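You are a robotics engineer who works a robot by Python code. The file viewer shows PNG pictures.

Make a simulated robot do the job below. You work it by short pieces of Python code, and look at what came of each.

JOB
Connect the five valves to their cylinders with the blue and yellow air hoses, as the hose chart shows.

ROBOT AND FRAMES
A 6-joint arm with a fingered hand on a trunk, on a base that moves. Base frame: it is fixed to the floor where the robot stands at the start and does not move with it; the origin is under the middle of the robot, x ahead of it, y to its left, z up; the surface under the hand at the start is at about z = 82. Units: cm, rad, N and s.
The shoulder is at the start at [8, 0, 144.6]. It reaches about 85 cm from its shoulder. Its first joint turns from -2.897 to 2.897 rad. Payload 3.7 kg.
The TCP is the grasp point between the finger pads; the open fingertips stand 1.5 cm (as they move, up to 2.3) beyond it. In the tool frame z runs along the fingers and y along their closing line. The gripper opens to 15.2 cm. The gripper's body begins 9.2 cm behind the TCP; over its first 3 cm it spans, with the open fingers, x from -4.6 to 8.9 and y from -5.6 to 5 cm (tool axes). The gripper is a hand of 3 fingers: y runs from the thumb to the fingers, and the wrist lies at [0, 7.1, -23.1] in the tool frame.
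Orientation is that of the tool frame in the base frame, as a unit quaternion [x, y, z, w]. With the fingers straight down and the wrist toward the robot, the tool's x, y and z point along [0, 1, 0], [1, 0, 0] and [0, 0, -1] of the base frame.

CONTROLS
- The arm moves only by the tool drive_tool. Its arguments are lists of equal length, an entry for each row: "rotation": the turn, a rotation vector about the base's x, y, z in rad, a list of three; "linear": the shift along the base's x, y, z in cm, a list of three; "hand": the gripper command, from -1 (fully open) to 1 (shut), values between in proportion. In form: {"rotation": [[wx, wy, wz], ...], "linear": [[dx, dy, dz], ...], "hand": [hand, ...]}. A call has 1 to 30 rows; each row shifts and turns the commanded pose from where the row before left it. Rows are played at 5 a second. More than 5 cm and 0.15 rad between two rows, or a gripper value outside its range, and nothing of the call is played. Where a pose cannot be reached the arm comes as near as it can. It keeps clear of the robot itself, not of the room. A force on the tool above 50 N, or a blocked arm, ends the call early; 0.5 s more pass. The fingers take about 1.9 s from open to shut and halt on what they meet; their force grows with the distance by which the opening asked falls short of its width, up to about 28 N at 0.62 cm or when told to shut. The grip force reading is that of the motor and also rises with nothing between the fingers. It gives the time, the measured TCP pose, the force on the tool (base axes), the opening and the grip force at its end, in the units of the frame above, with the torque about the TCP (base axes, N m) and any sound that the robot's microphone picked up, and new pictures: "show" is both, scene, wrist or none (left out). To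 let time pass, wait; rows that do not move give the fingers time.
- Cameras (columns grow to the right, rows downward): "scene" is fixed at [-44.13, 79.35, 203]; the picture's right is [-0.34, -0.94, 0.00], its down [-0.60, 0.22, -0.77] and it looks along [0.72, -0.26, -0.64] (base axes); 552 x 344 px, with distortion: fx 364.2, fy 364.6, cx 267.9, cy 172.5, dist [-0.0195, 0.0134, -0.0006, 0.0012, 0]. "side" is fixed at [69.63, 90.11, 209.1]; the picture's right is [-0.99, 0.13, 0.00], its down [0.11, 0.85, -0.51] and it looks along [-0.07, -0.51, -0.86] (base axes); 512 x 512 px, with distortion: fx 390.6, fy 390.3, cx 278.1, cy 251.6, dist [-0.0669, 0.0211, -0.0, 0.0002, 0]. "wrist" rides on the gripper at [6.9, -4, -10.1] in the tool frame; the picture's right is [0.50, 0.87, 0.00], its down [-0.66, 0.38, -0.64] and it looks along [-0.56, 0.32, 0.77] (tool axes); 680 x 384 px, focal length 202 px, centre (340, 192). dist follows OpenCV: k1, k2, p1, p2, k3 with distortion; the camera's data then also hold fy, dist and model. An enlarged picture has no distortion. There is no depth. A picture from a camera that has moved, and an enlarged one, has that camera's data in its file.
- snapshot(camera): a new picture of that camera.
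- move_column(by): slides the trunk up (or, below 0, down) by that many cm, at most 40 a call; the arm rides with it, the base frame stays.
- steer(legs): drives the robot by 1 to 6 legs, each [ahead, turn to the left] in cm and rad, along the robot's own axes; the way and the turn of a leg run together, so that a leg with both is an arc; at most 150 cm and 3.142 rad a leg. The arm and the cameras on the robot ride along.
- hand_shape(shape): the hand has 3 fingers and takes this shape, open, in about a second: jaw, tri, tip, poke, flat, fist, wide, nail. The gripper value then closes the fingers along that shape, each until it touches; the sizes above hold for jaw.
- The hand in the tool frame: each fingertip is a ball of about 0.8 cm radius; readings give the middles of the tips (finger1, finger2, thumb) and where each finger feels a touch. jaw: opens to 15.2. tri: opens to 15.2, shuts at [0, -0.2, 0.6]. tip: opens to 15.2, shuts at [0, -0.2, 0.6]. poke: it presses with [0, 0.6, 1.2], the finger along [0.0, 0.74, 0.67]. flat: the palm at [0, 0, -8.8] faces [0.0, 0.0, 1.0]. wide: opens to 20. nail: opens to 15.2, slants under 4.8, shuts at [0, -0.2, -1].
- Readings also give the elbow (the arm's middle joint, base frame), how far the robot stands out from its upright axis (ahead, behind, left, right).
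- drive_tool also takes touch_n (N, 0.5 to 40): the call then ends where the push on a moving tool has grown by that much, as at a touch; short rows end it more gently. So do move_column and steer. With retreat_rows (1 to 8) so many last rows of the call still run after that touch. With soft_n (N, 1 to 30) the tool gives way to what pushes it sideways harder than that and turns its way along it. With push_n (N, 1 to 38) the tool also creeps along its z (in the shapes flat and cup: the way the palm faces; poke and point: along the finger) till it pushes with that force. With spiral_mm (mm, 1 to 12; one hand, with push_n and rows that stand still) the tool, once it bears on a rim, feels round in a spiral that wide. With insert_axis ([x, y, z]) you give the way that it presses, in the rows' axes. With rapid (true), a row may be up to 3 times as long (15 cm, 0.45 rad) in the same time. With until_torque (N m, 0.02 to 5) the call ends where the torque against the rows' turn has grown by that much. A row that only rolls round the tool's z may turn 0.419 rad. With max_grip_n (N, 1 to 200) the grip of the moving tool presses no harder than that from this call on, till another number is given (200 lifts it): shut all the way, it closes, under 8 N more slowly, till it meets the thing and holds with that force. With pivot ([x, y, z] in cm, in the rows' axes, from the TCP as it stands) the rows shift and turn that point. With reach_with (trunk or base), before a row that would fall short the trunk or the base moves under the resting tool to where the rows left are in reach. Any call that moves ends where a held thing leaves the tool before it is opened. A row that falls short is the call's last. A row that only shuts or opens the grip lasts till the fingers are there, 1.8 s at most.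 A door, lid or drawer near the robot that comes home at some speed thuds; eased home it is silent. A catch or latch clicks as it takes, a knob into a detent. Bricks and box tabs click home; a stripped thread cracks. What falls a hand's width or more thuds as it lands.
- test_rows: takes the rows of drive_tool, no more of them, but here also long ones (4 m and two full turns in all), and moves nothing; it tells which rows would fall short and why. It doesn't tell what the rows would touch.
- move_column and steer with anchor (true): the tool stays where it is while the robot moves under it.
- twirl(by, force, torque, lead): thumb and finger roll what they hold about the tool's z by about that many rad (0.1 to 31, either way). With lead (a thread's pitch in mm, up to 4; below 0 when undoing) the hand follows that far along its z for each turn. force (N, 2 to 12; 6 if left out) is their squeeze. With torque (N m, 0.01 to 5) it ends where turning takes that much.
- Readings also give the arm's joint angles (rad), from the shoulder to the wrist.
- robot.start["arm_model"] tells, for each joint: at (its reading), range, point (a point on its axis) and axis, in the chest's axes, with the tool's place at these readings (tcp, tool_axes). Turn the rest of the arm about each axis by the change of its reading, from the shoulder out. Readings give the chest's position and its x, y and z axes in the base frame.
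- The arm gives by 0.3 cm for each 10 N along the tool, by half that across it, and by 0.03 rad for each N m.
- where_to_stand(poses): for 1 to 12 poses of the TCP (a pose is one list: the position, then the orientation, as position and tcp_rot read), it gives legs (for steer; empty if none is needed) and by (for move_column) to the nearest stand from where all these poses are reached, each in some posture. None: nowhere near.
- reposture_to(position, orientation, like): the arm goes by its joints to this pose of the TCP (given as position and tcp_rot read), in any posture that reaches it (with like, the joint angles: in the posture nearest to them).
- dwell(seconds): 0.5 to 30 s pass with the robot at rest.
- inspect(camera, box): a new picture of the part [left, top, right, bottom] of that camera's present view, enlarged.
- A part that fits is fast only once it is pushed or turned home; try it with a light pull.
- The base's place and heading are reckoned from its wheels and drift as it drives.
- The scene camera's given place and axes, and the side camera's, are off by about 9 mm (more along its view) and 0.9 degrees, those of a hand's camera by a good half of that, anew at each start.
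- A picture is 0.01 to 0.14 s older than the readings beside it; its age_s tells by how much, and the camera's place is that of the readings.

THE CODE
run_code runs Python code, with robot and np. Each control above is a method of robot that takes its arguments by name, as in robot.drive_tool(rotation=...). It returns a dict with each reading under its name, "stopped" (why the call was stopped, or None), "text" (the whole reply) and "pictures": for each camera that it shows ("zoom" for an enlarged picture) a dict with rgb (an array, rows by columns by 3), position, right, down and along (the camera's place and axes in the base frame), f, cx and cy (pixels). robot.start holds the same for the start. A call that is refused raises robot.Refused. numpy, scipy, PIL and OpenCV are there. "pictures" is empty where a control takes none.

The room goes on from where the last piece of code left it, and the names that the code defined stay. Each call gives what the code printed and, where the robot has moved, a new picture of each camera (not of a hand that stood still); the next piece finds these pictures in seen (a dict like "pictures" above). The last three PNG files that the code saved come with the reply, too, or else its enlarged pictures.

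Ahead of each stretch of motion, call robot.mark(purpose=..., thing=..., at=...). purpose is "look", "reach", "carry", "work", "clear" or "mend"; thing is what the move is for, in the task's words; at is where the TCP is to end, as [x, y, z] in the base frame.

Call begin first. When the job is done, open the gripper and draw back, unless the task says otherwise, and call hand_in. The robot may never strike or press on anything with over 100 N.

Request:
begin()

```text
The code runs in /workdir/runs/start0.
time: 0.0
position: [53.59, -5.32, 92.27]
tcp_rot: [0.707, 0.707, 0.0, -0.001]
force: [0.0, 0.3, -1.7]
torque: [-0.03, 0.01, 0.02]
grip_width: 15.19
finger_force: 0.1
shape: jaw
fingertips: [[7.27, 4.15, 0.63], [-7.27, 4.26, 0.6], [-0.01, -8.5, 0.66]]
joint angles: [0.101, 0.873, 0.0, 0.442, -0.072, -2.011, -0.108]
elbow: [36.03, -3.08, 125.21]
trunk travel left (down, up): [-80.6, 3.4]
robot x, y, heading: [-0.17, 0.02, -0.004]
stands out: [65.9, 26.8, 30.4, 30.4]
chest position: [-0.08, -0.09, 144.64]
chest axes: [[1.0, 0.0, 0.0], [0.0, 1.0, 0.0], [0.0, 0.0, 1.0]]
at 0 s; pictures: scene, wrist, side
```

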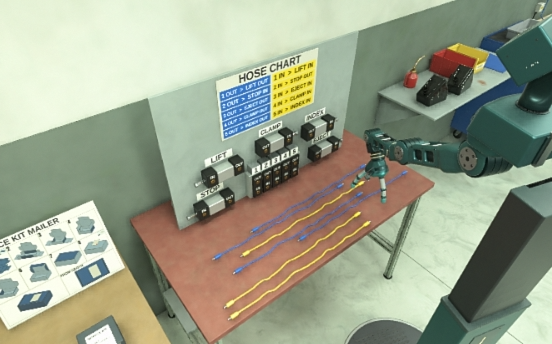

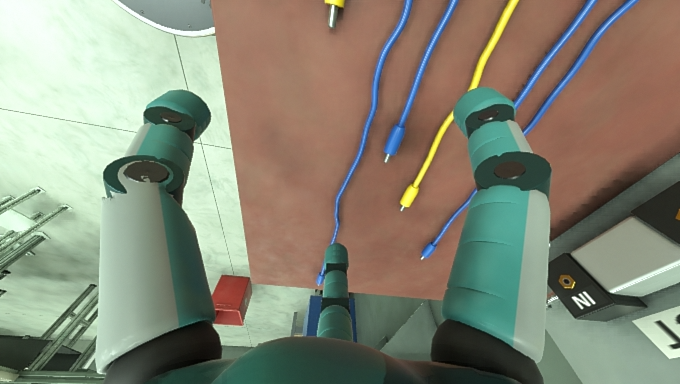

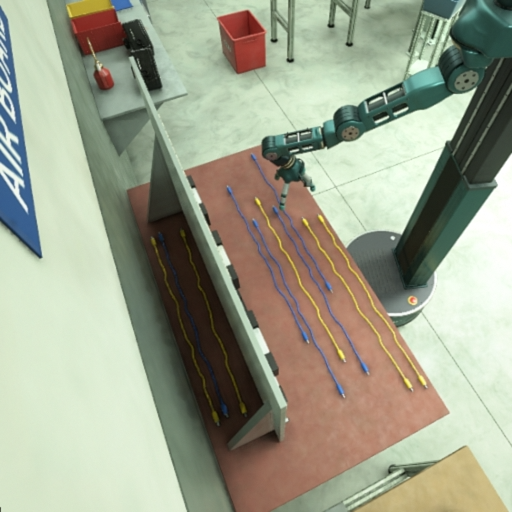

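```python
from PIL import Image
import json
print({k:v for k,v in robot.start.items() if k not in('pictures',)})
for k,p in robot.start['pictures'].items():
    print(k,{a:(b if a!='rgb' else b.shape) for a,b in p.items()})
def save(p,name,s=1):
    im=Image.fromarray(p['rgb'] if isinstance(p,dict) else p)
    if s!=1: im=im.resize((int(im.width*s),int(im.height*s)),Image.LANCZOS)
    im.save(name)
z=robot.inspect(camera='scene',box=[205,40,335,150]); save(z['pictures']['zoom'],'a.png')
print({a:(b if a!='rgb' else b.shape) for a,b in z['pictures']['zoom'].items()})
z=robot.inspect(camera='scene',box=[180,100,350,230]); save(z['pictures']['zoom'],'b.png')
z=robot.inspect(camera='scene',box=[190,140,440,330]); save(z['pictures']['zoom'],'c.png')
```

```text
{'stopped': None, 'text': 'time: 0.0\nposition: [53.59, -5.32, 92.27]\ntcp_rot: [0.707, 0.707, 0.0, -0.001]\nforce: [0.0, 0.3, -1.7]\ntorque: [-0.03, 0.01, 0.02]\ngrip_width: 15.19\nfinger_force: 0.1\nshape: jaw\nfingertips: [[7.27, 4.15, 0.63], [-7.27, 4.26, 0.6], [-0.01, -8.5, 0.66]]\njoint angles: [0.101, 0.873, 0.0, 0.442, -0.072, -2.011, -0.108]\nelbow: [36.03, -3.08, 125.21]\ntrunk travel left (down, up): [-80.6, 3.4]\nrobot x, y, heading: [-0.17, 0.02, -0.004]\nstands out: [65.9, 26.8, 30.4, 30.4]\nchest position: [-0.08, -0.09, 144.64]\nchest axes: [[1.0, 0.0, 0.0], [0.0, 1.0, 0.0], [0.0, 0.0, 1.0]]', 'time': 0.0, 'position': [53.59, -5.32, 92.27], 'tcp_rot': [0.707, 0.707, 0.0, -0.001], 'force': [0.0, 0.3, -1.7], 'torque': [-0.03, 0.01, 0.02], 'grip_width': 15.19, 'finger_force': 0.1, 'shape': 'jaw', 'fingertips': [[7.27, 4.15, 0.63], [-7.27, 4.26, 0.6], [-0.01, -8.5, 0.66]], 'joint angles': [0.101, 0.873, 0.0, 0.442, -0.072, -2.011, -0.108], 'elbow': [36.03, -3.08, 125.21], 'trunk travel left (down, up)': [-80.6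, 3.4], 'robot x, y, heading': [-0.17, 0.02, -0.004], 'stands out': [65.9, 26.8, 30.4, 30.4], 'chest position': [-0.08, -0.09, 144.64], 'chest axes': [[1.0, 0.0, 0.0], [0.0, 1.0, 0.0], [0.0, 0.0, 1.0]], 'arm_model': {'at': [0.10123, 0.87301, 0.0, 0.44227, -0.07191, -2.0101, -0.10838], 'range': [[-2.86234, 2.86234], [-1.15192, 2.16421], [0.0, 0.0], [0.03491, 2.56563], [-2.86234, 2.86234], [-2.00713, 0.95993], [-3.00197, 3.00197]], 'point': [[7.99, 0.0, 9.83], [7.99, 0.0, 0.01], [15.8, -0.79, -6.57], [36.26, -2.87, -19.23], [43.44, -3.6, -24.74], [60.57, -5.34, -29.24], [56.07, -5.34, -34.6]], 'axis': [[0.0, 0.0, -1.0], [-0.1011, -0.9949, 0.0], [0.0, 0.0, 0.0], [-0.1011, -0.9949, 0.0], [0.9626, -0.0978, -0.2526], [-0.0828, -0.9941, 0.0694], [-0.6428, 0.0, -0.7661]], 'slides': [False, False, False, False, False, False, False], 'tcp': [53.5, -5.34, -52.29], 'tool_axes': [[0.0, 1.0, 0.0], [1.0, 0.0, 0.0], [0.0, 0.0, -1.0]]}}
scene {'position': array([-44.13,  79.35, 203.  ]), 'right': array([-0.3392, -0.9407,  0.    ]), 'down': array([-0.604 ,  0.2177, -0.7667]), 'along': array([ 0.7212, -0.26  , -0.642 ]), 'f': 364.2, 'cx': 267.9, 'cy': 172.5, 'fy': 364.6, 'dist': array([-0.0195,  0.0134, -0.0006,  0.0012,  0.    ]), 'model': 'radial', 'age_s': 0.024, 'rgb': (344, 552, 3)}
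wrist {'position': array([ 49.54,   1.42, 102.26]), 'right': array([ 0.8657,  0.5004, -0.    ]), 'down': array([ 0.3833, -0.663 ,  0.643 ]), 'along': array([ 0.3218, -0.5567, -0.7659]), 'f': 201.7, 'cx': 340.0, 'cy': 192.0, 'age_s': 0.05, 'rgb': (384, 680, 3)}
side {'position': array([ 69.63,  90.11, 209.1 ]), 'right': array([-0.9916,  0.1295,  0.    ]), 'down': array([ 0.111 ,  0.8506, -0.5139]), 'along': array([-0.0665, -0.5096, -0.8578]), 'f': 390.6, 'cx': 278.1, 'cy': 251.6, 'fy': 390.3, 'dist': array([-0.0669,  0.0211, -0.    ,  0.0002,  0.    ]), 'model': 'radial', 'age_s': 0.053, 'rgb': (512, 512, 3)}
{'position': array([-44.13,  79.35, 203.  ]), 'right': array([-0.3392, -0.9407,  0.    ]), 'down': array([-0.604 ,  0.2177, -0.7667]), 'along': array([ 0.7212, -0.26  , -0.642 ]), 'f': 1145.4, 'cx': 269.6, 'cy': 417.3, 'age_s': 0.024, 'rgb': (347, 552, 3)}
at 0 s; pictures: a.png, b.png, c.png
```

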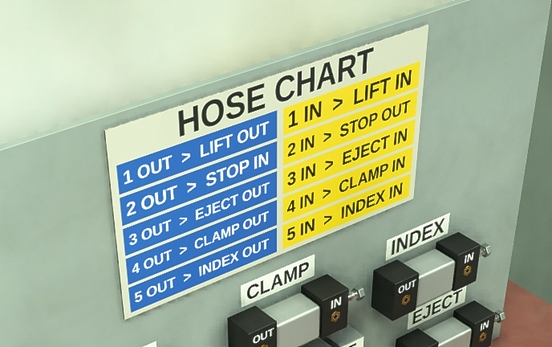

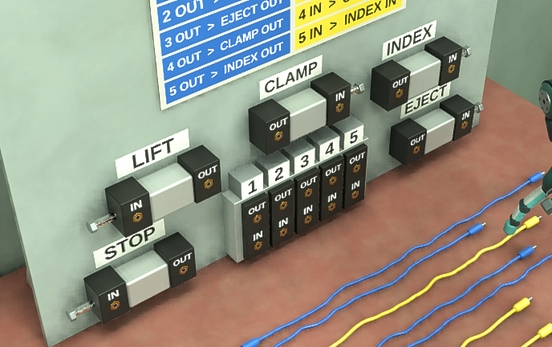

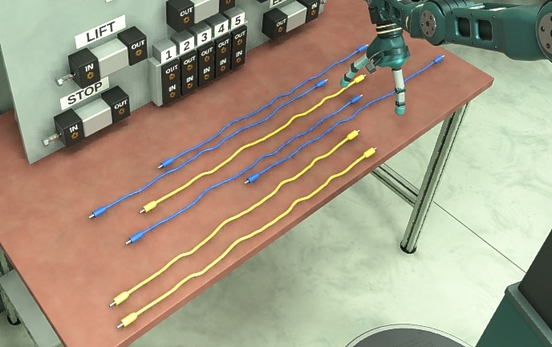

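```python
z=robot.inspect(camera='side',box=[110,130,470,490]); save(z['pictures']['zoom'],'a.png',2)
z=robot.inspect(camera='side',box=[130,200,300,460]); save(z['pictures']['zoom'],'b.png',2)
z=robot.inspect(camera='scene',box=[238,140,310,205]); save(z['pictures']['zoom'],'c.png',2)
```

```text
at 0 s; pictures: a.png, b.png, c.png
```

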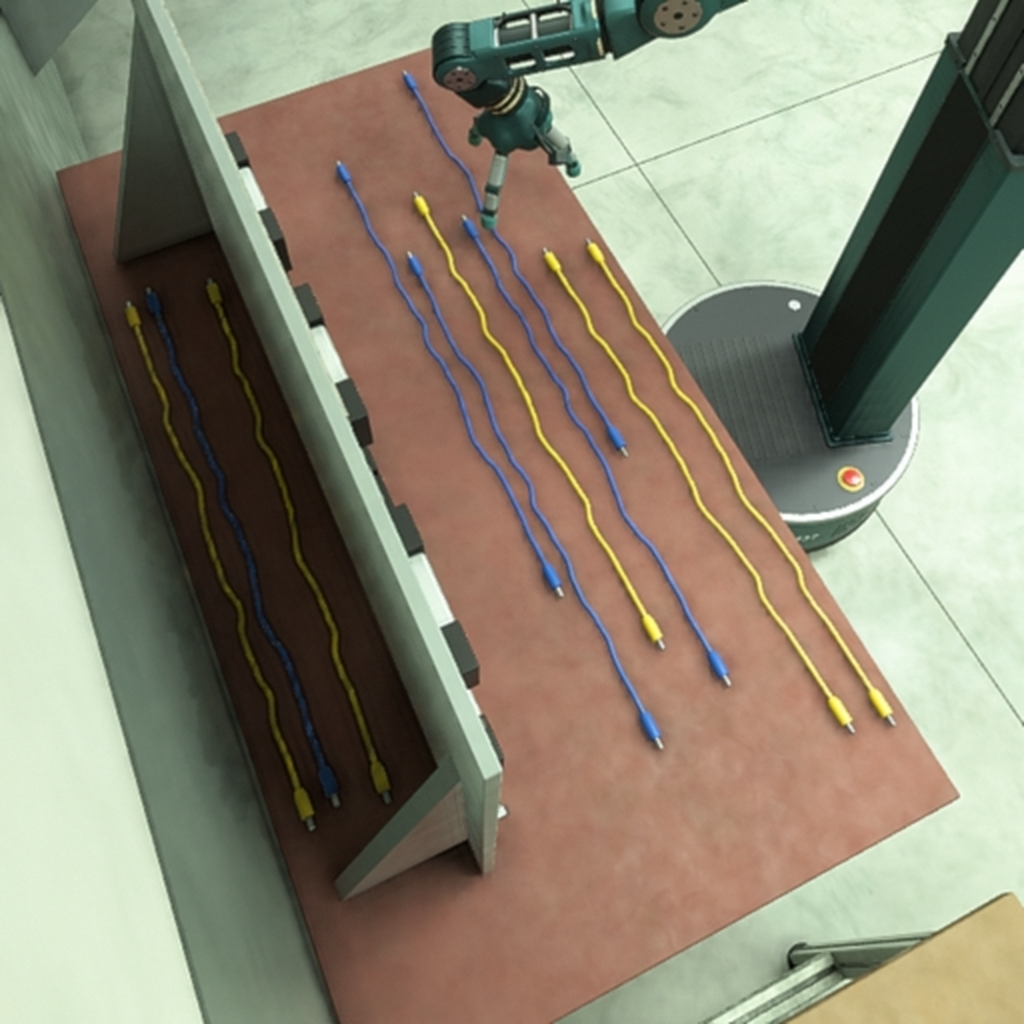

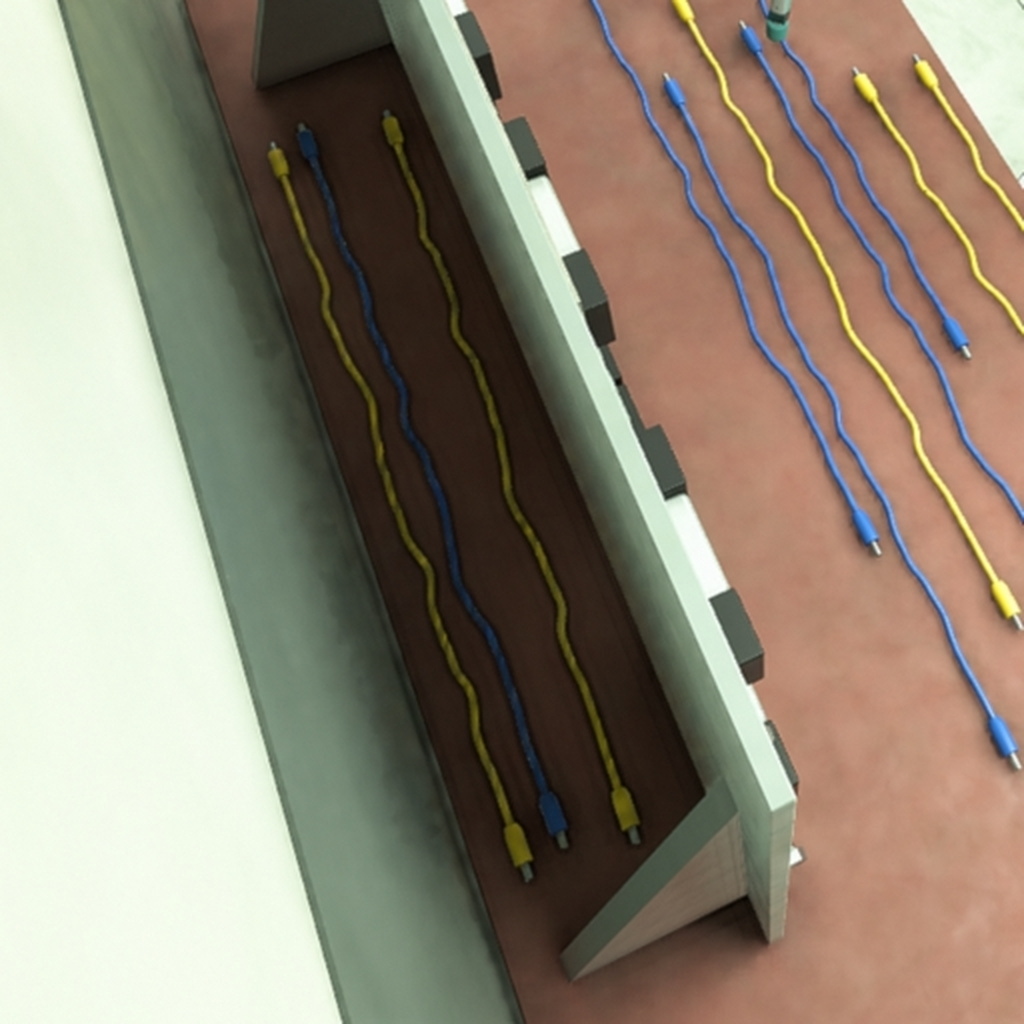

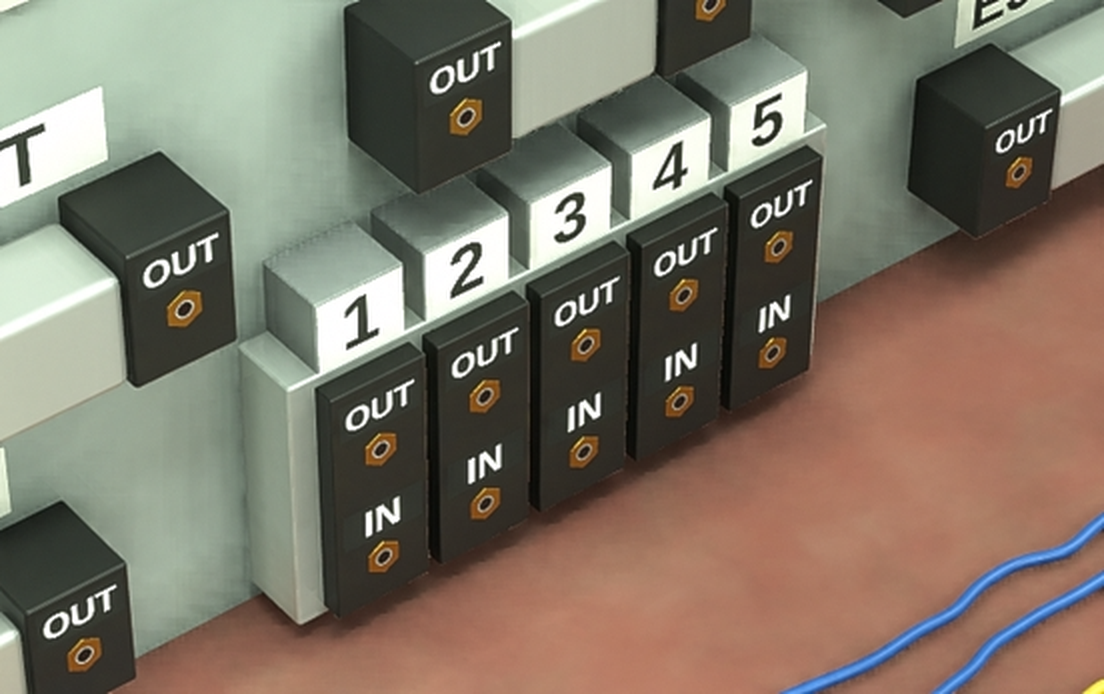

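```python
import cv2
from scipy.spatial.transform import Rotation as R
np.set_printoptions(precision=2,suppress=True,linewidth=160)
def ray(p,u,v):
    f=p['f'];fy=p.get('fy',f)
    if 'dist' in p and p['dist'] is not None:
        K=np.array([[f,0,p['cx']],[0,fy,p['cy']],[0,0,1]])
        x,y=cv2.undistortPoints(np.array([[[u,v]]],float),K,np.array(p['dist'],float))[0,0]
    else: x=(u-p['cx'])/f;y=(v-p['cy'])/fy
    d=x*np.array(p['right'])+y*np.array(p['down'])+np.array(p['along'])
    return np.array(p['position'],float),d/np.linalg.norm(d)
def proj(p,X):
    d=np.array(X,float)-p['position']
    x=d@p['right']/(d@p['along']);y=d@p['down']/(d@p['along'])
    if 'dist' in p and p['dist'] is not None:
        k1,k2,p1,p2,k3=p['dist'];r2=x*x+y*y;s=1+k1*r2+k2*r2**2+k3*r2**3
        x,y=x*s+2*p1*x*y+p2*(r2+2*x*x),y*s+p1*(r2+2*y*y)+2*p2*x*y
    return np.array([p['f']*x+p['cx'],p.get('fy',p['f'])*y+p['cy']])
def onplane(p,u,v,n=(0,0,1),c=82):
    o,d=ray(p,u,v);n=np.array(n,float)
    return o+d*(c-o@n)/(d@n)
def tri(rs):
    A=np.zeros((3,3));b=np.zeros(3)
    for o,d in rs:
        M=np.eye(3)-np.outer(d,d);A+=M;b+=M@o
    X=np.linalg.solve(A,b)
    return X,[float(np.linalg.norm(np.cross(X-o,d))) for o,d in rs]
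S0=robot.start['pictures']
sc=S0['scene'];sd=S0['side'];w0=S0['wrist']
zs=robot.inspect(camera='side',box=[110,130,470,490])['pictures']['zoom']
zc=robot.inspect(camera='scene',box=[190,140,440,330])['pictures']['zoom']
print(zs['rgb'].shape,zc['rgb'].shape)
# plug tips
pairs={'b1L':((560,595),(160,168)),'b2L':((660,748),(91,218)),'y1L':((661,647),(141,212)),'b3L':((728,684),(126,244)),'b4L':((625,455),(246,182)),'y2L':((852,730),(110,307)),'y3L':((892,722),(118,327)),
'b1R':((339,163),(368,46)),'b2R':((409,253),(329,81)),'y1R':((415,193),(366,75)),'b3R':((464,216),(362,95)),'b4R':((405,72),(445,56)),'y2R':((546,249),(360,130)),'y3R':((589,240),(376,148))}
for k,(a,b) in pairs.items():
    X,e=tri([ray(zs,a[0]/2,a[1]/2),ray(zc,*b)])
    print(k,X,np.array(e),onplane(zs,a[0]/2,a[1]/2,c=82.7),onplane(zc,*b,c=82.7))
for n,a in {'tbl near left':(958,796),'tbl far right':(57,172),'panel foot L':(490,872),'gusset L':(340,898),'gussetR':(120,262),'yA L':(311,828),'bB L':(336,806),'yC L':(387,801),'yA R':(128,302),'bB R':(150,288),'yC R':(211,279),'tbl back':(335,1020),'tblnear':(560,170)}.items():
    print(n,onplane(zs,a[0]/2,a[1]/2,c=82))
for n,a in {'tbl NL':(215,343),'tbl NR':(434,183),'tbl FL':(130,218),'panel foot L':(181,229)}.items():
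    print(n,onplane(sc,*a,c=82))
print(tri([ray(sc,148,98),ray(zs,497/2,770/2)]))
print(tri([ray(sc,357,32),ray(sd,136,57)]))
```

```text
(512, 512, 3) (347, 552, 3)
b1L [54.71 51.43 83.74] [0.23 0.23] [54.57 51.35 82.7 ] [55.64 50.95 82.7 ]
b2L [46.57 69.93 83.4 ] [0.25 0.25] [46.42 70.07 82.7 ] [47.15 69.62 82.7 ]
y1L [44.1  59.16 83.81] [0.15 0.15] [43.87 59.04 82.7 ] [44.96 58.81 82.7 ]
b3L [37.39 64.36 83.7 ] [0.06 0.06] [37.13 64.21 82.7 ] [38.08 64.17 82.7 ]
b4L [43.48 34.54 84.39] [0.38 0.38] [43.13 34.21 82.7 ] [44.86 33.5  82.7 ]
y2L [24.79 71.07 83.48] [0.03 0.03] [24.51 70.98 82.7 ] [25.24 70.99 82.7 ]
y3L [20.16 70.78 83.73] [0.11 0.11] [19.75 70.73 82.7 ] [20.73 70.59 82.7 ]
b1R [ 76.54 -17.73  85.  ] [0.2 0.2] [ 76.66 -19.47  82.7 ] [ 79.04 -19.88  82.7 ]
b2R [67.73 -0.41 84.32] [0.23 0.23] [67.7 -1.3 82.7] [69.4  -1.79 82.7 ]
y1R [ 65.82 -10.53  85.05] [0.2 0.2] [ 65.74 -12.17  82.7 ] [ 68.14 -12.58  82.7 ]
b3R [59.2  -5.28 85.17] [0.2 0.2] [58.99 -6.93 82.7 ] [61.48 -7.31 82.7 ]
b4R [ 64.96 -35.02  85.33] [0.36 0.36] [ 64.86 -37.16  82.7 ] [ 67.65 -38.08  82.7 ]
y2R [48.36  1.92 85.15] [0.31 0.31] [47.95  0.56 82.7 ] [50.44 -0.07 82.7 ]
y3R [41.99  1.24 85.07] [0.19 0.19] [41.48 -0.22 82.7 ] [43.81 -0.56 82.7 ]
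tbl near left [14.83 79.14 82.  ]
tbl far right [119.47 -23.86  82.  ]
panel foot L [66.97 79.93 82.  ]
gusset L [82.98 80.33 82.  ]
gussetR [109.27  -5.62  82.  ]
yA L [85.67 73.15 82.  ]
bB L [82.84 71.29 82.  ]
yC L [77.25 71.5  82.  ]
yA R [107.87   1.51  82.  ]
bB R [104.85  -0.49  82.  ]
yC R [96.23 -0.93 82.  ]
tbl back [84.17 91.14 82.  ]
tblnear [ 43.31 -14.31  82.  ]
tbl NL [14.64 76.92 82.  ]
tbl NR [ 55.82 -45.16  82.  ]
tbl FL [82.83 99.85 82.  ]
panel foot L [68.51 79.17 82.  ]
(array([ 67.26,  80.12, 146.55]), [0.042096100935672995, 0.04209610093566488])
(array([ 95.07, -12.4 , 147.67]), [0.0748503176803664, 0.07485031768034722])
at 0 s; pictures: 008_zoom.png, 009_zoom.png
```

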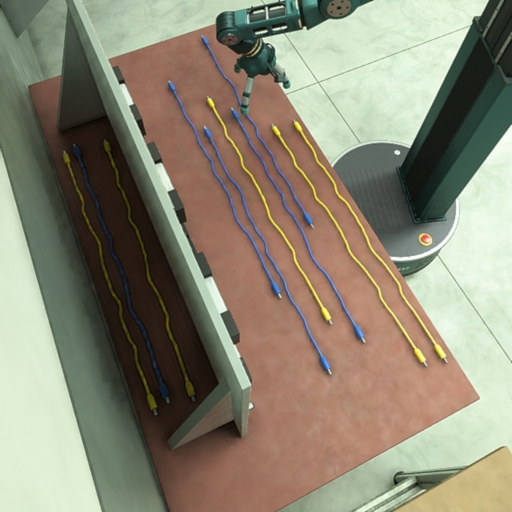

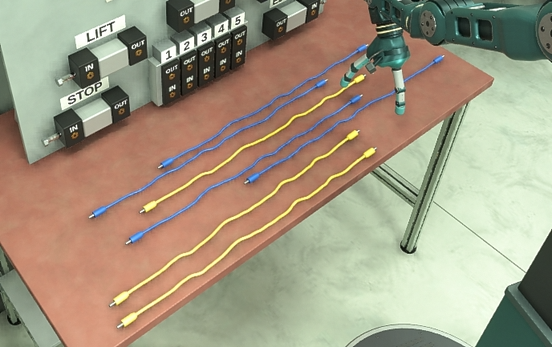

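```python
z=robot.inspect(camera='wrist',box=[350,110,470,230]); zw1=z['pictures']['zoom']; save(zw1,'a.png',2)
z=robot.inspect(camera='side',box=[255,130,335,220]); save(z['pictures']['zoom'],'b.png',2)
z=robot.inspect(camera='scene',box=[335,115,425,210]); save(z['pictures']['zoom'],'c.png',2)
```

```text
at 0 s; pictures: a.png, b.png, c.png
```

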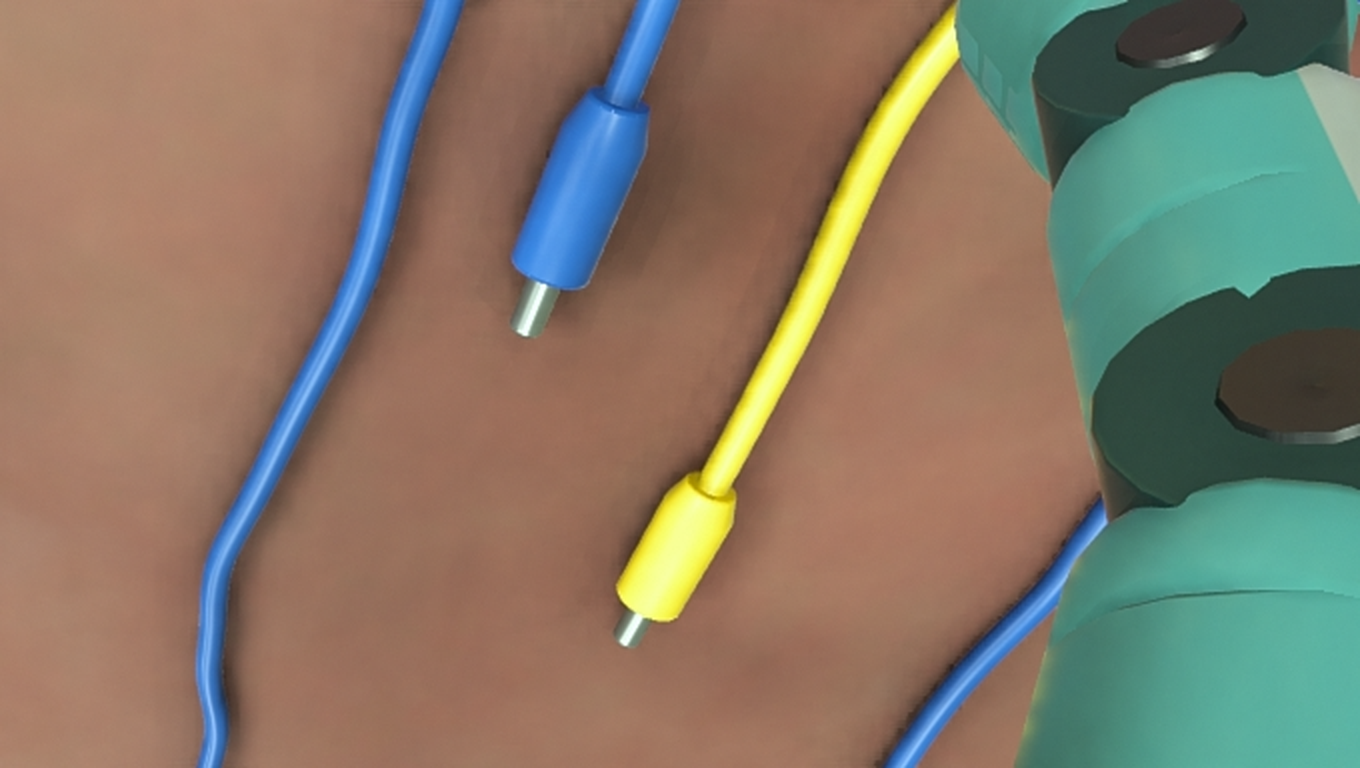

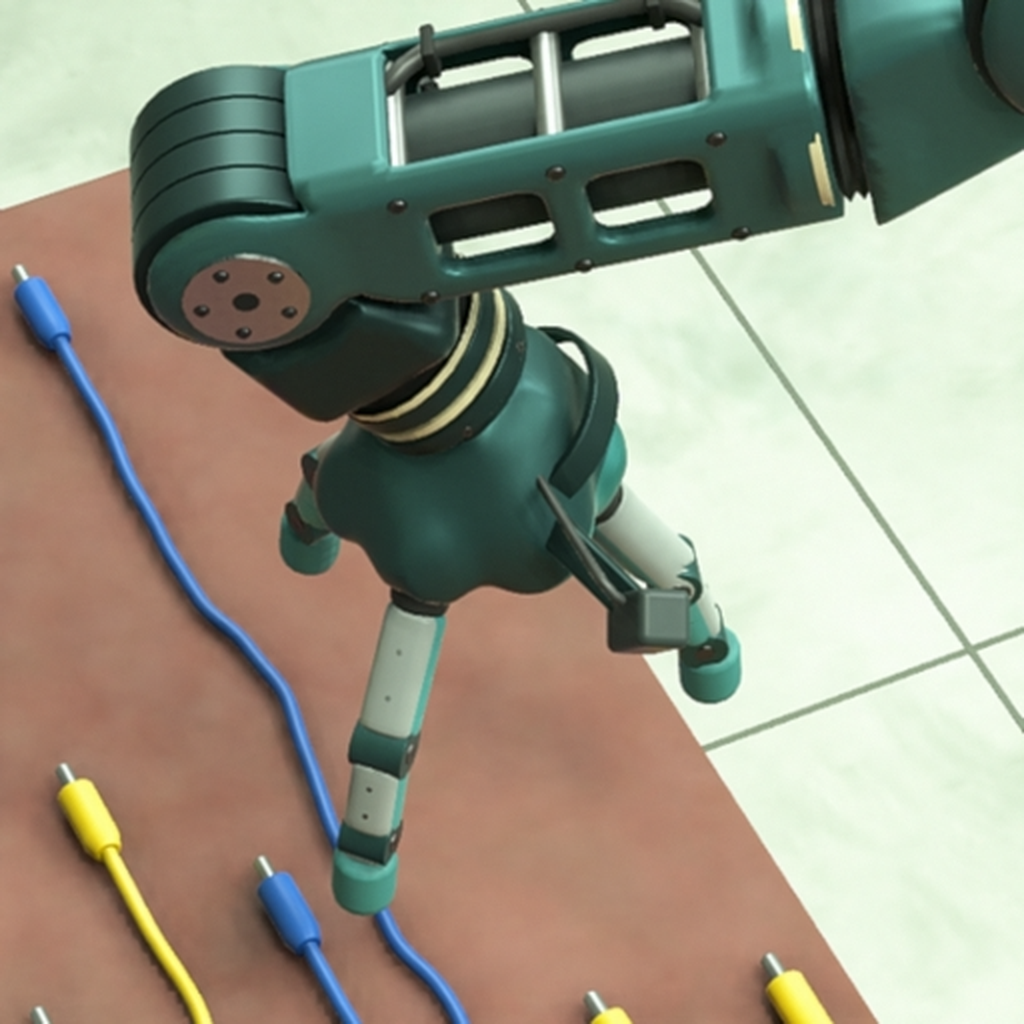

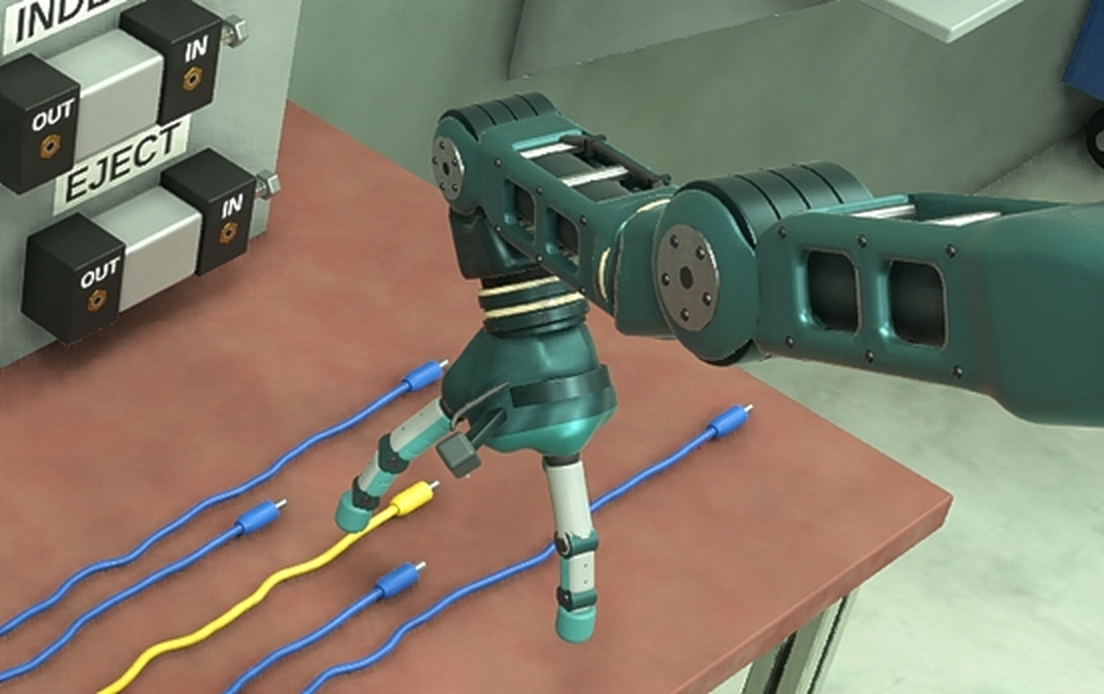

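```python
save(sc,'a.png',3); save(sd,'b.png',2.5); save(w0,'c.png',2)
```

```text
at 0 s; pictures: a.png, b.png, c.png
```

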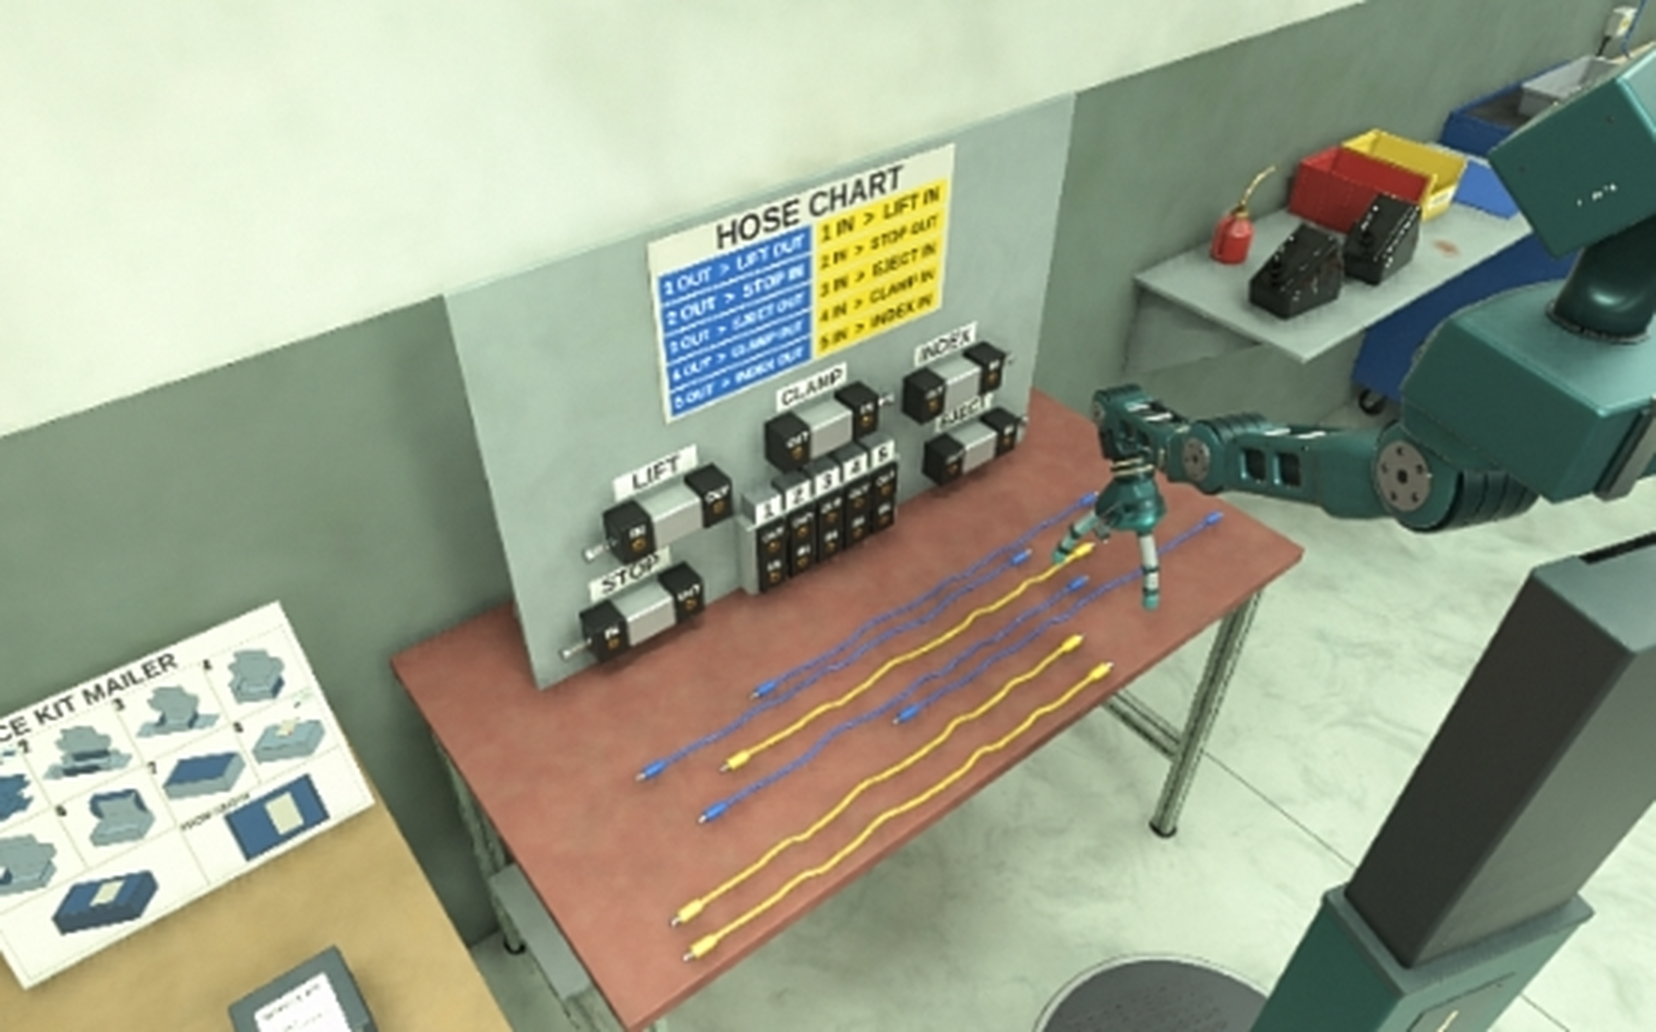

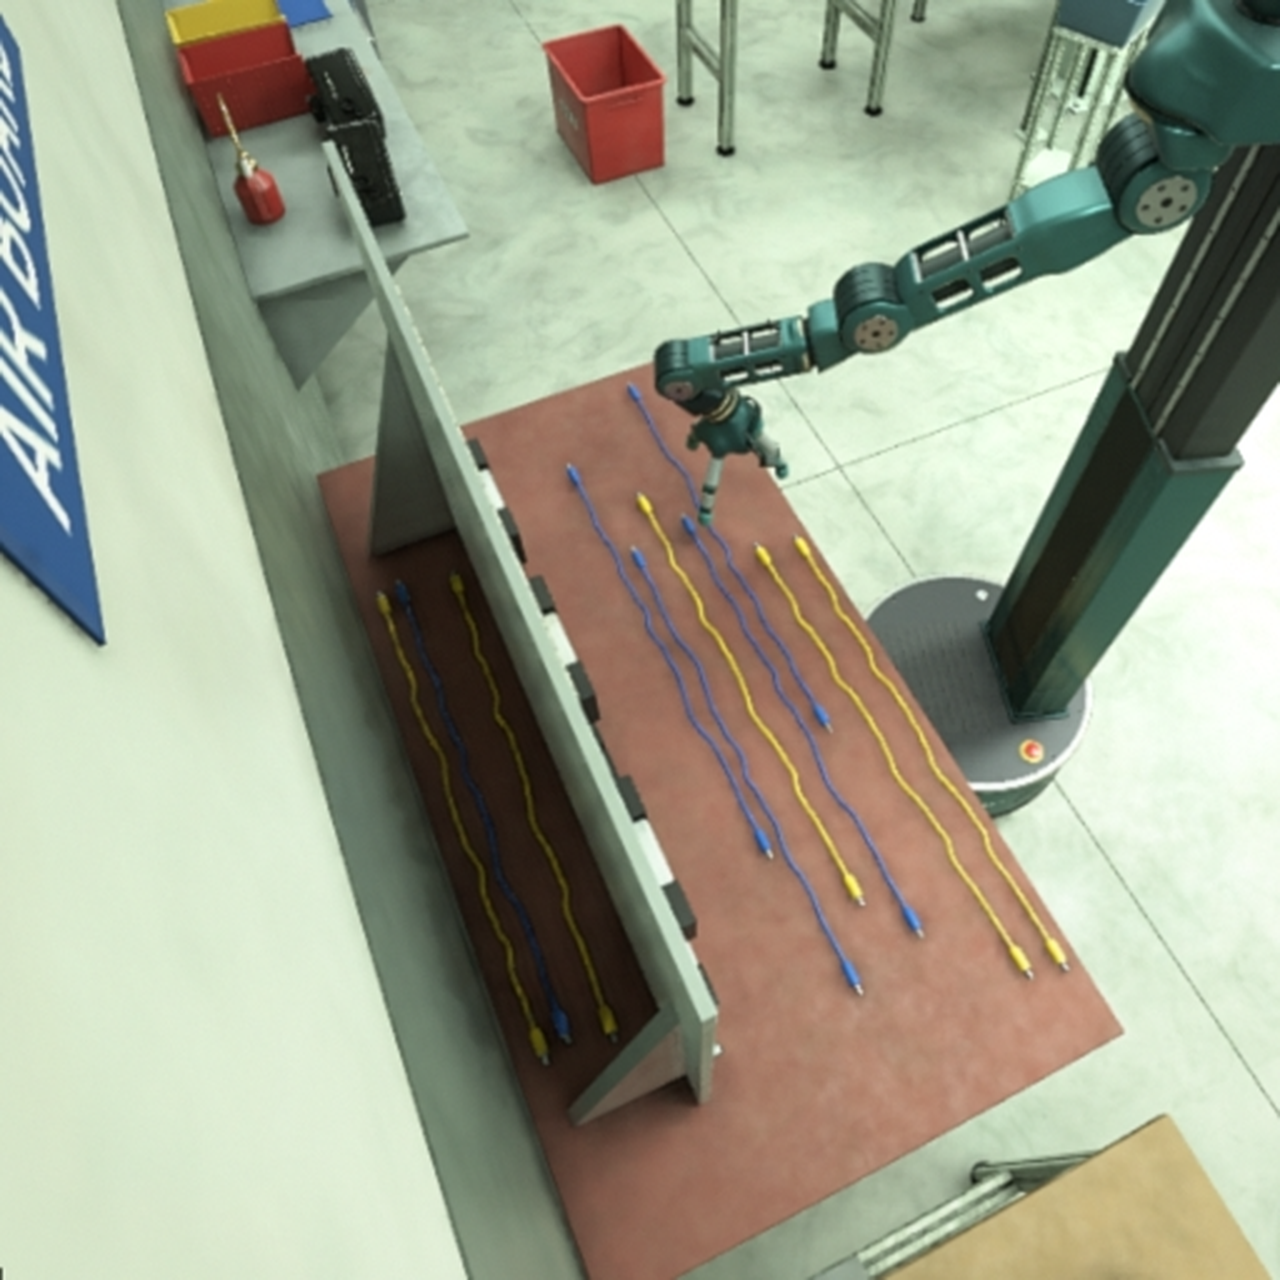

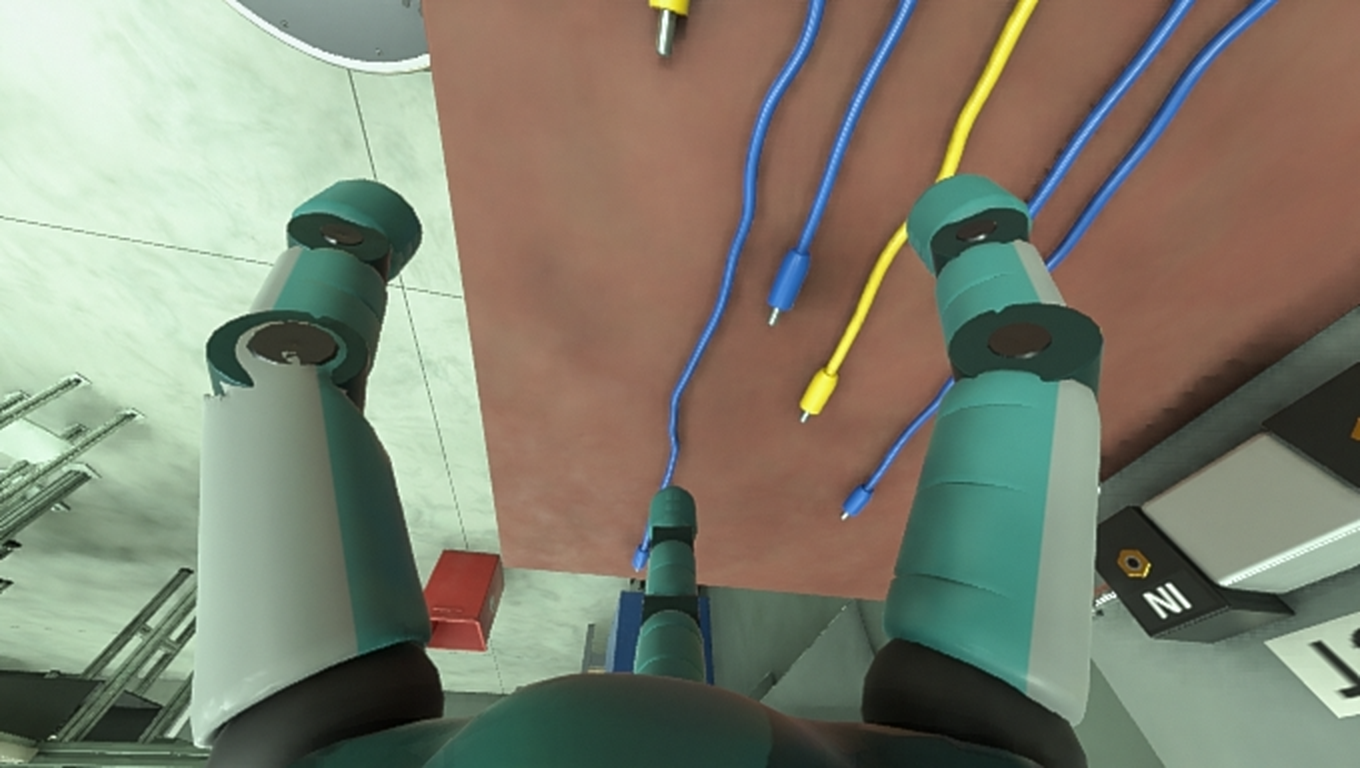

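```python
from scipy import ndimage as ndi
from scipy.optimize import least_squares
def zoom(cam,cx,cy,w):
    W,H={'scene':(552,344),'side':(512,512),'wrist':(680,384)}[cam]
    h=w*H/W
    l=min(max(cx-w/2,0),W-w);t=min(max(cy-h/2,0),H-h)
    return robot.inspect(camera=cam,box=[float(l),float(t),float(l+w),float(t+h)])['pictures']['zoom']
def brass(p,minA=15):
    hsv=cv2.cvtColor(p['rgb'],cv2.COLOR_RGB2HSV).astype(int)
    m=(hsv[...,0]>=11)&(hsv[...,0]<=24)&(hsv[...,1]>150)&(hsv[...,2]>60)
    m=ndi.binary_closing(m,iterations=2);m=ndi.binary_fill_holes(m)
    L,n=ndi.label(m);out=[]
    for i in range(1,n+1):
        ys,xs=np.nonzero(L==i)
        if len(xs)>=minA:
            hull=cv2.convexHull(np.c_[xs,ys].astype(np.int32));M=cv2.moments(hull)
            if M['m00']>0: out.append((M['m10']/M['m00'],M['m01']/M['m00'],M['m00']))
    return out
Z={}
for nm,(cx,cy) in {'L':(222,190),'M':(275,165),'R':(320,140)}.items():
    Z[nm]=zoom('scene',cx,cy,92)
    print(nm,Z[nm]['f'],np.array(brass(Z[nm],60)))
    save(Z[nm],nm+'.png',2)
```

```text
L 2179.7 [[381.22  47.02 294.5 ]
 [545.56  97.13 112.5 ]
 [221.93 122.2  324.  ]
 [491.04 125.02 248.5 ]
 [545.63 157.1   97.5 ]
 [492.79 185.48 221.  ]
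 [325.   240.11 257.5 ]
 [171.31 319.62 303.5 ]]
M 2183.6 [[357.94  25.1  238.5 ]
 [220.92  89.12 275.5 ]
 [530.92 120.44 176.  ]
 [396.42 161.83 205.  ]
 [343.   189.04 216.  ]
 [ 63.03 196.8  304.5 ]
 [287.94 216.98 227.  ]
 [392.77 221.45 186.5 ]
 [231.46 245.65 245.  ]
 [340.81 248.68 197.  ]
 [173.13 275.31 260.5 ]
 [287.05 276.72 207.5 ]
 [231.87 305.86 223.5 ]
 [174.73 335.7  225.5 ]]
R 2183.6 [[339.11  87.15 165.  ]
 [222.37 142.85 210.  ]
 [ 88.26 174.87 243.  ]
 [368.89 213.82 160.  ]
 [261.06 269.62 180.5 ]
 [126.23 311.53 197.  ]
 [ 73.35 337.37 181.5 ]]
at 0 s; pictures: L.png, M.png, R.png
```

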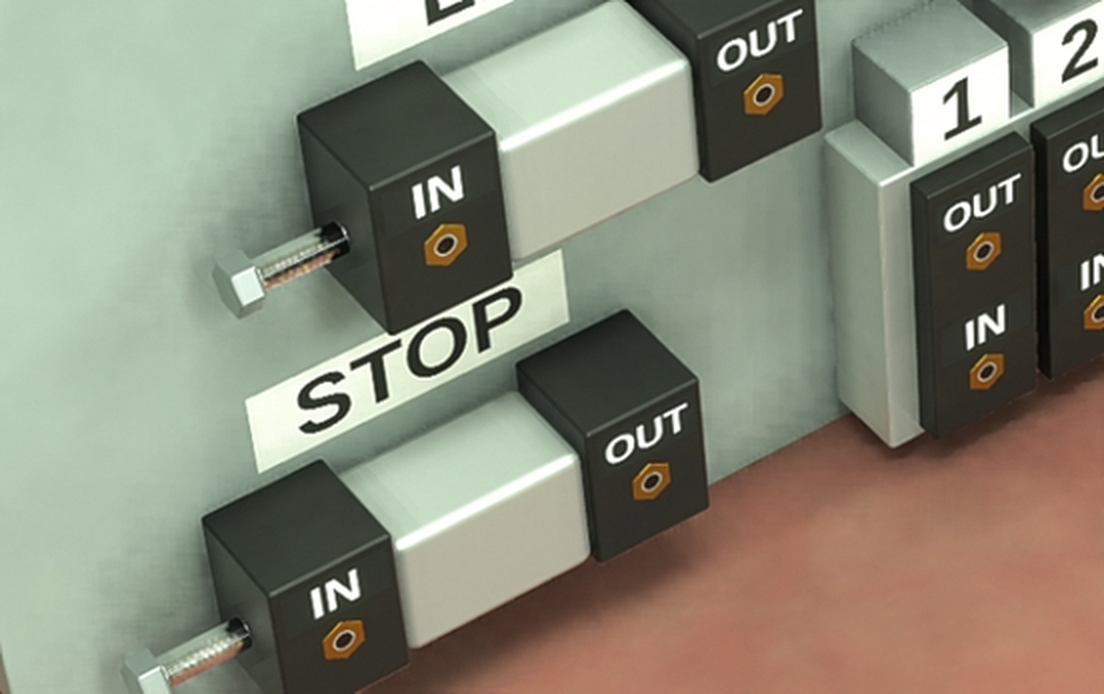

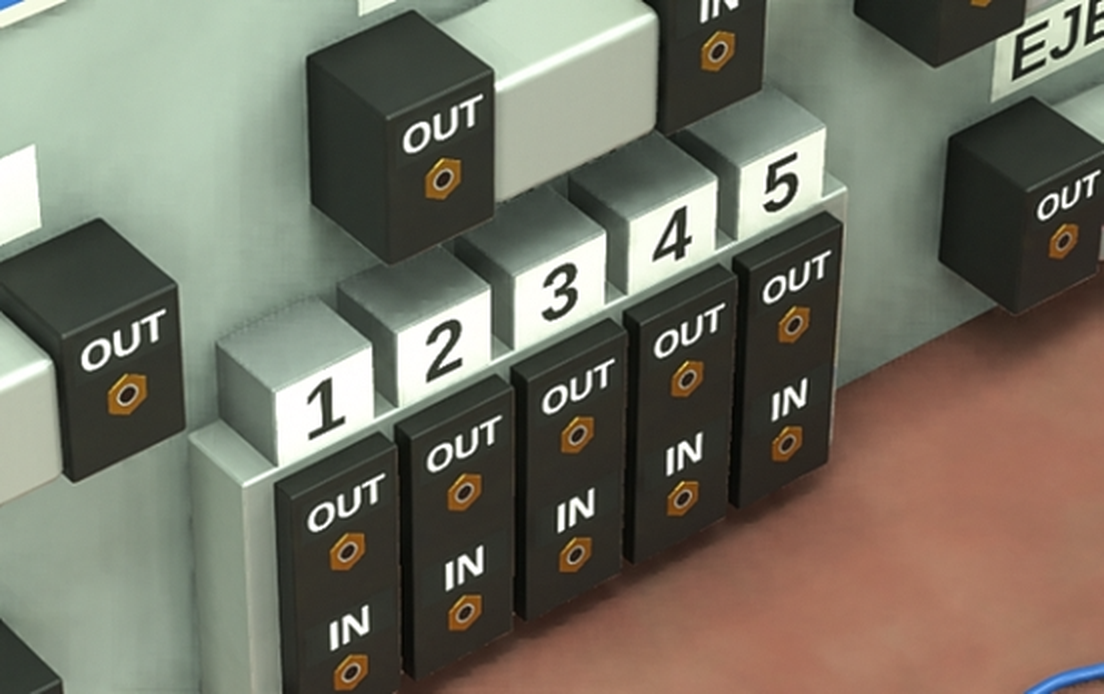

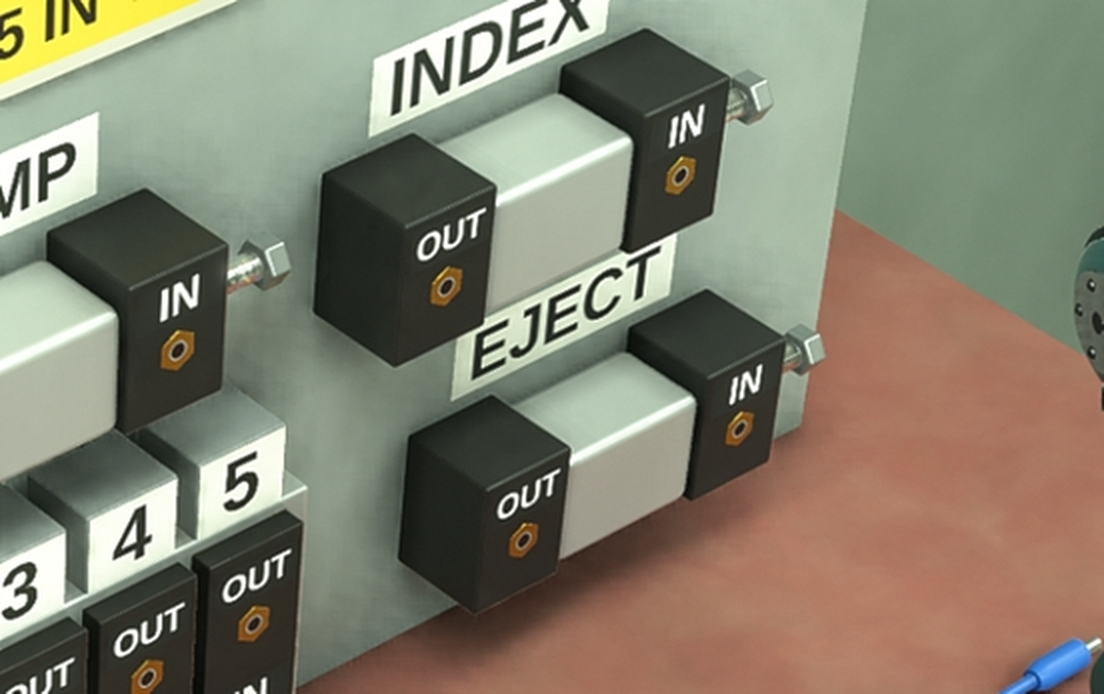

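```python
def cmask(rgb,col):
    hsv=cv2.cvtColor(rgb,cv2.COLOR_RGB2HSV).astype(int)
    if col=='b': return (hsv[...,0]>=98)&(hsv[...,0]<=122)&(hsv[...,1]>70)&(hsv[...,2]>35)
    return (hsv[...,0]>=22)&(hsv[...,0]<=38)&(hsv[...,1]>90)&(hsv[...,2]>60)
def disk(r):
    r=max(1,int(round(r)));return cv2.getStructuringElement(cv2.MORPH_ELLIPSE,(2*r+1,2*r+1))
def body_blob(p,X,col):
    uv=proj(p,X);ppc=p['f']/((X-p['position'])@p['along'])
    m=ndi.binary_fill_holes(cmask(p['rgb'],col)).astype(np.uint8)
    m=cv2.morphologyEx(m,cv2.MORPH_OPEN,disk(0.45*ppc))
    L,n=ndi.label(m)
    cs=np.array(ndi.center_of_mass(m,L,range(1,n+1)))[:,::-1]
    i=np.argmin(np.linalg.norm(cs-uv,axis=1))
    return cs[i],(L==i+1)
U0=np.array([-0.29,0.957,0]);N0=np.array([0.957,0.29,0])
obs=[];tiles=[];est={}
for k,(a,b) in pairs.items():
    sg=1 if k[-1]=='L' else -1
    est[k]=[]
    for cam,pp,X in (('side',sd,onplane(zs,a[0]/2,a[1]/2,c=82.7)),('scene',sc,onplane(zc,*b,c=82.7))):
        X=X-sg*U0*2.6
        uv=proj(pp,X);p=zoom(cam,uv[0],uv[1],92 if cam=='scene' else 86)
        c,m=body_blob(p,X,k[0]);obs.append((k,cam,p,c))
        im=p['rgb'].copy();cv2.circle(im,tuple(int(v) for v in c),2,(255,0,0),-1)
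        tiles.append(cv2.getRectSubPix(im,(110,110),tuple(float(v) for v in c)))
for k,uv in {'b3R':(395,141),'y1R':(410,196),'b1R':(429,250),'b4R':(320,278)}.items():
    p=zoom('wrist',*uv,114);X=onplane(w0,*uv,c=82.7);c,m=body_blob(p,X,k[0]);obs.append((k,'wrist',p,c))
    im=p['rgb'].copy();cv2.circle(im,tuple(int(v) for v in c),3,(255,0,0),-1)
    tiles.append(cv2.resize(cv2.getRectSubPix(im,(330,330),tuple(float(v) for v in c)),(110,110)))
    print(k,X)
save(np.vstack([np.hstack(tiles[i:i+8]) for i in range(0,32,8)]),'a.png',1.5)
pe=zoom('wrist',566,281,114);print(brass(pe,100));save(pe,'b.png')
py=zoom('wrist',333,20,114);save(py,'c.png')
```

```text
Traceback (most recent call last):
  File "code7", line 23, in <module>
    c,m=body_blob(p,X,k[0]);obs.append((k,cam,p,c))
        ~~~~~~~~~^^^^^^^^^^
  File "code7", line 12, in body_blob
    cs=np.array(ndi.center_of_mass(m,L,range(1,n+1)))[:,::-1]
       ~~~~~~~~~~~~~~~~~~~~~~~~~~~~~~~~~~~~~~~~~~~~~~^^^^^^^^
IndexError: too many indices for array: array is 1-dimensional, but 2 were indexed
at 0 s; pictures: 018_zoom.png, 019_zoom.png, 020_zoom.png
```

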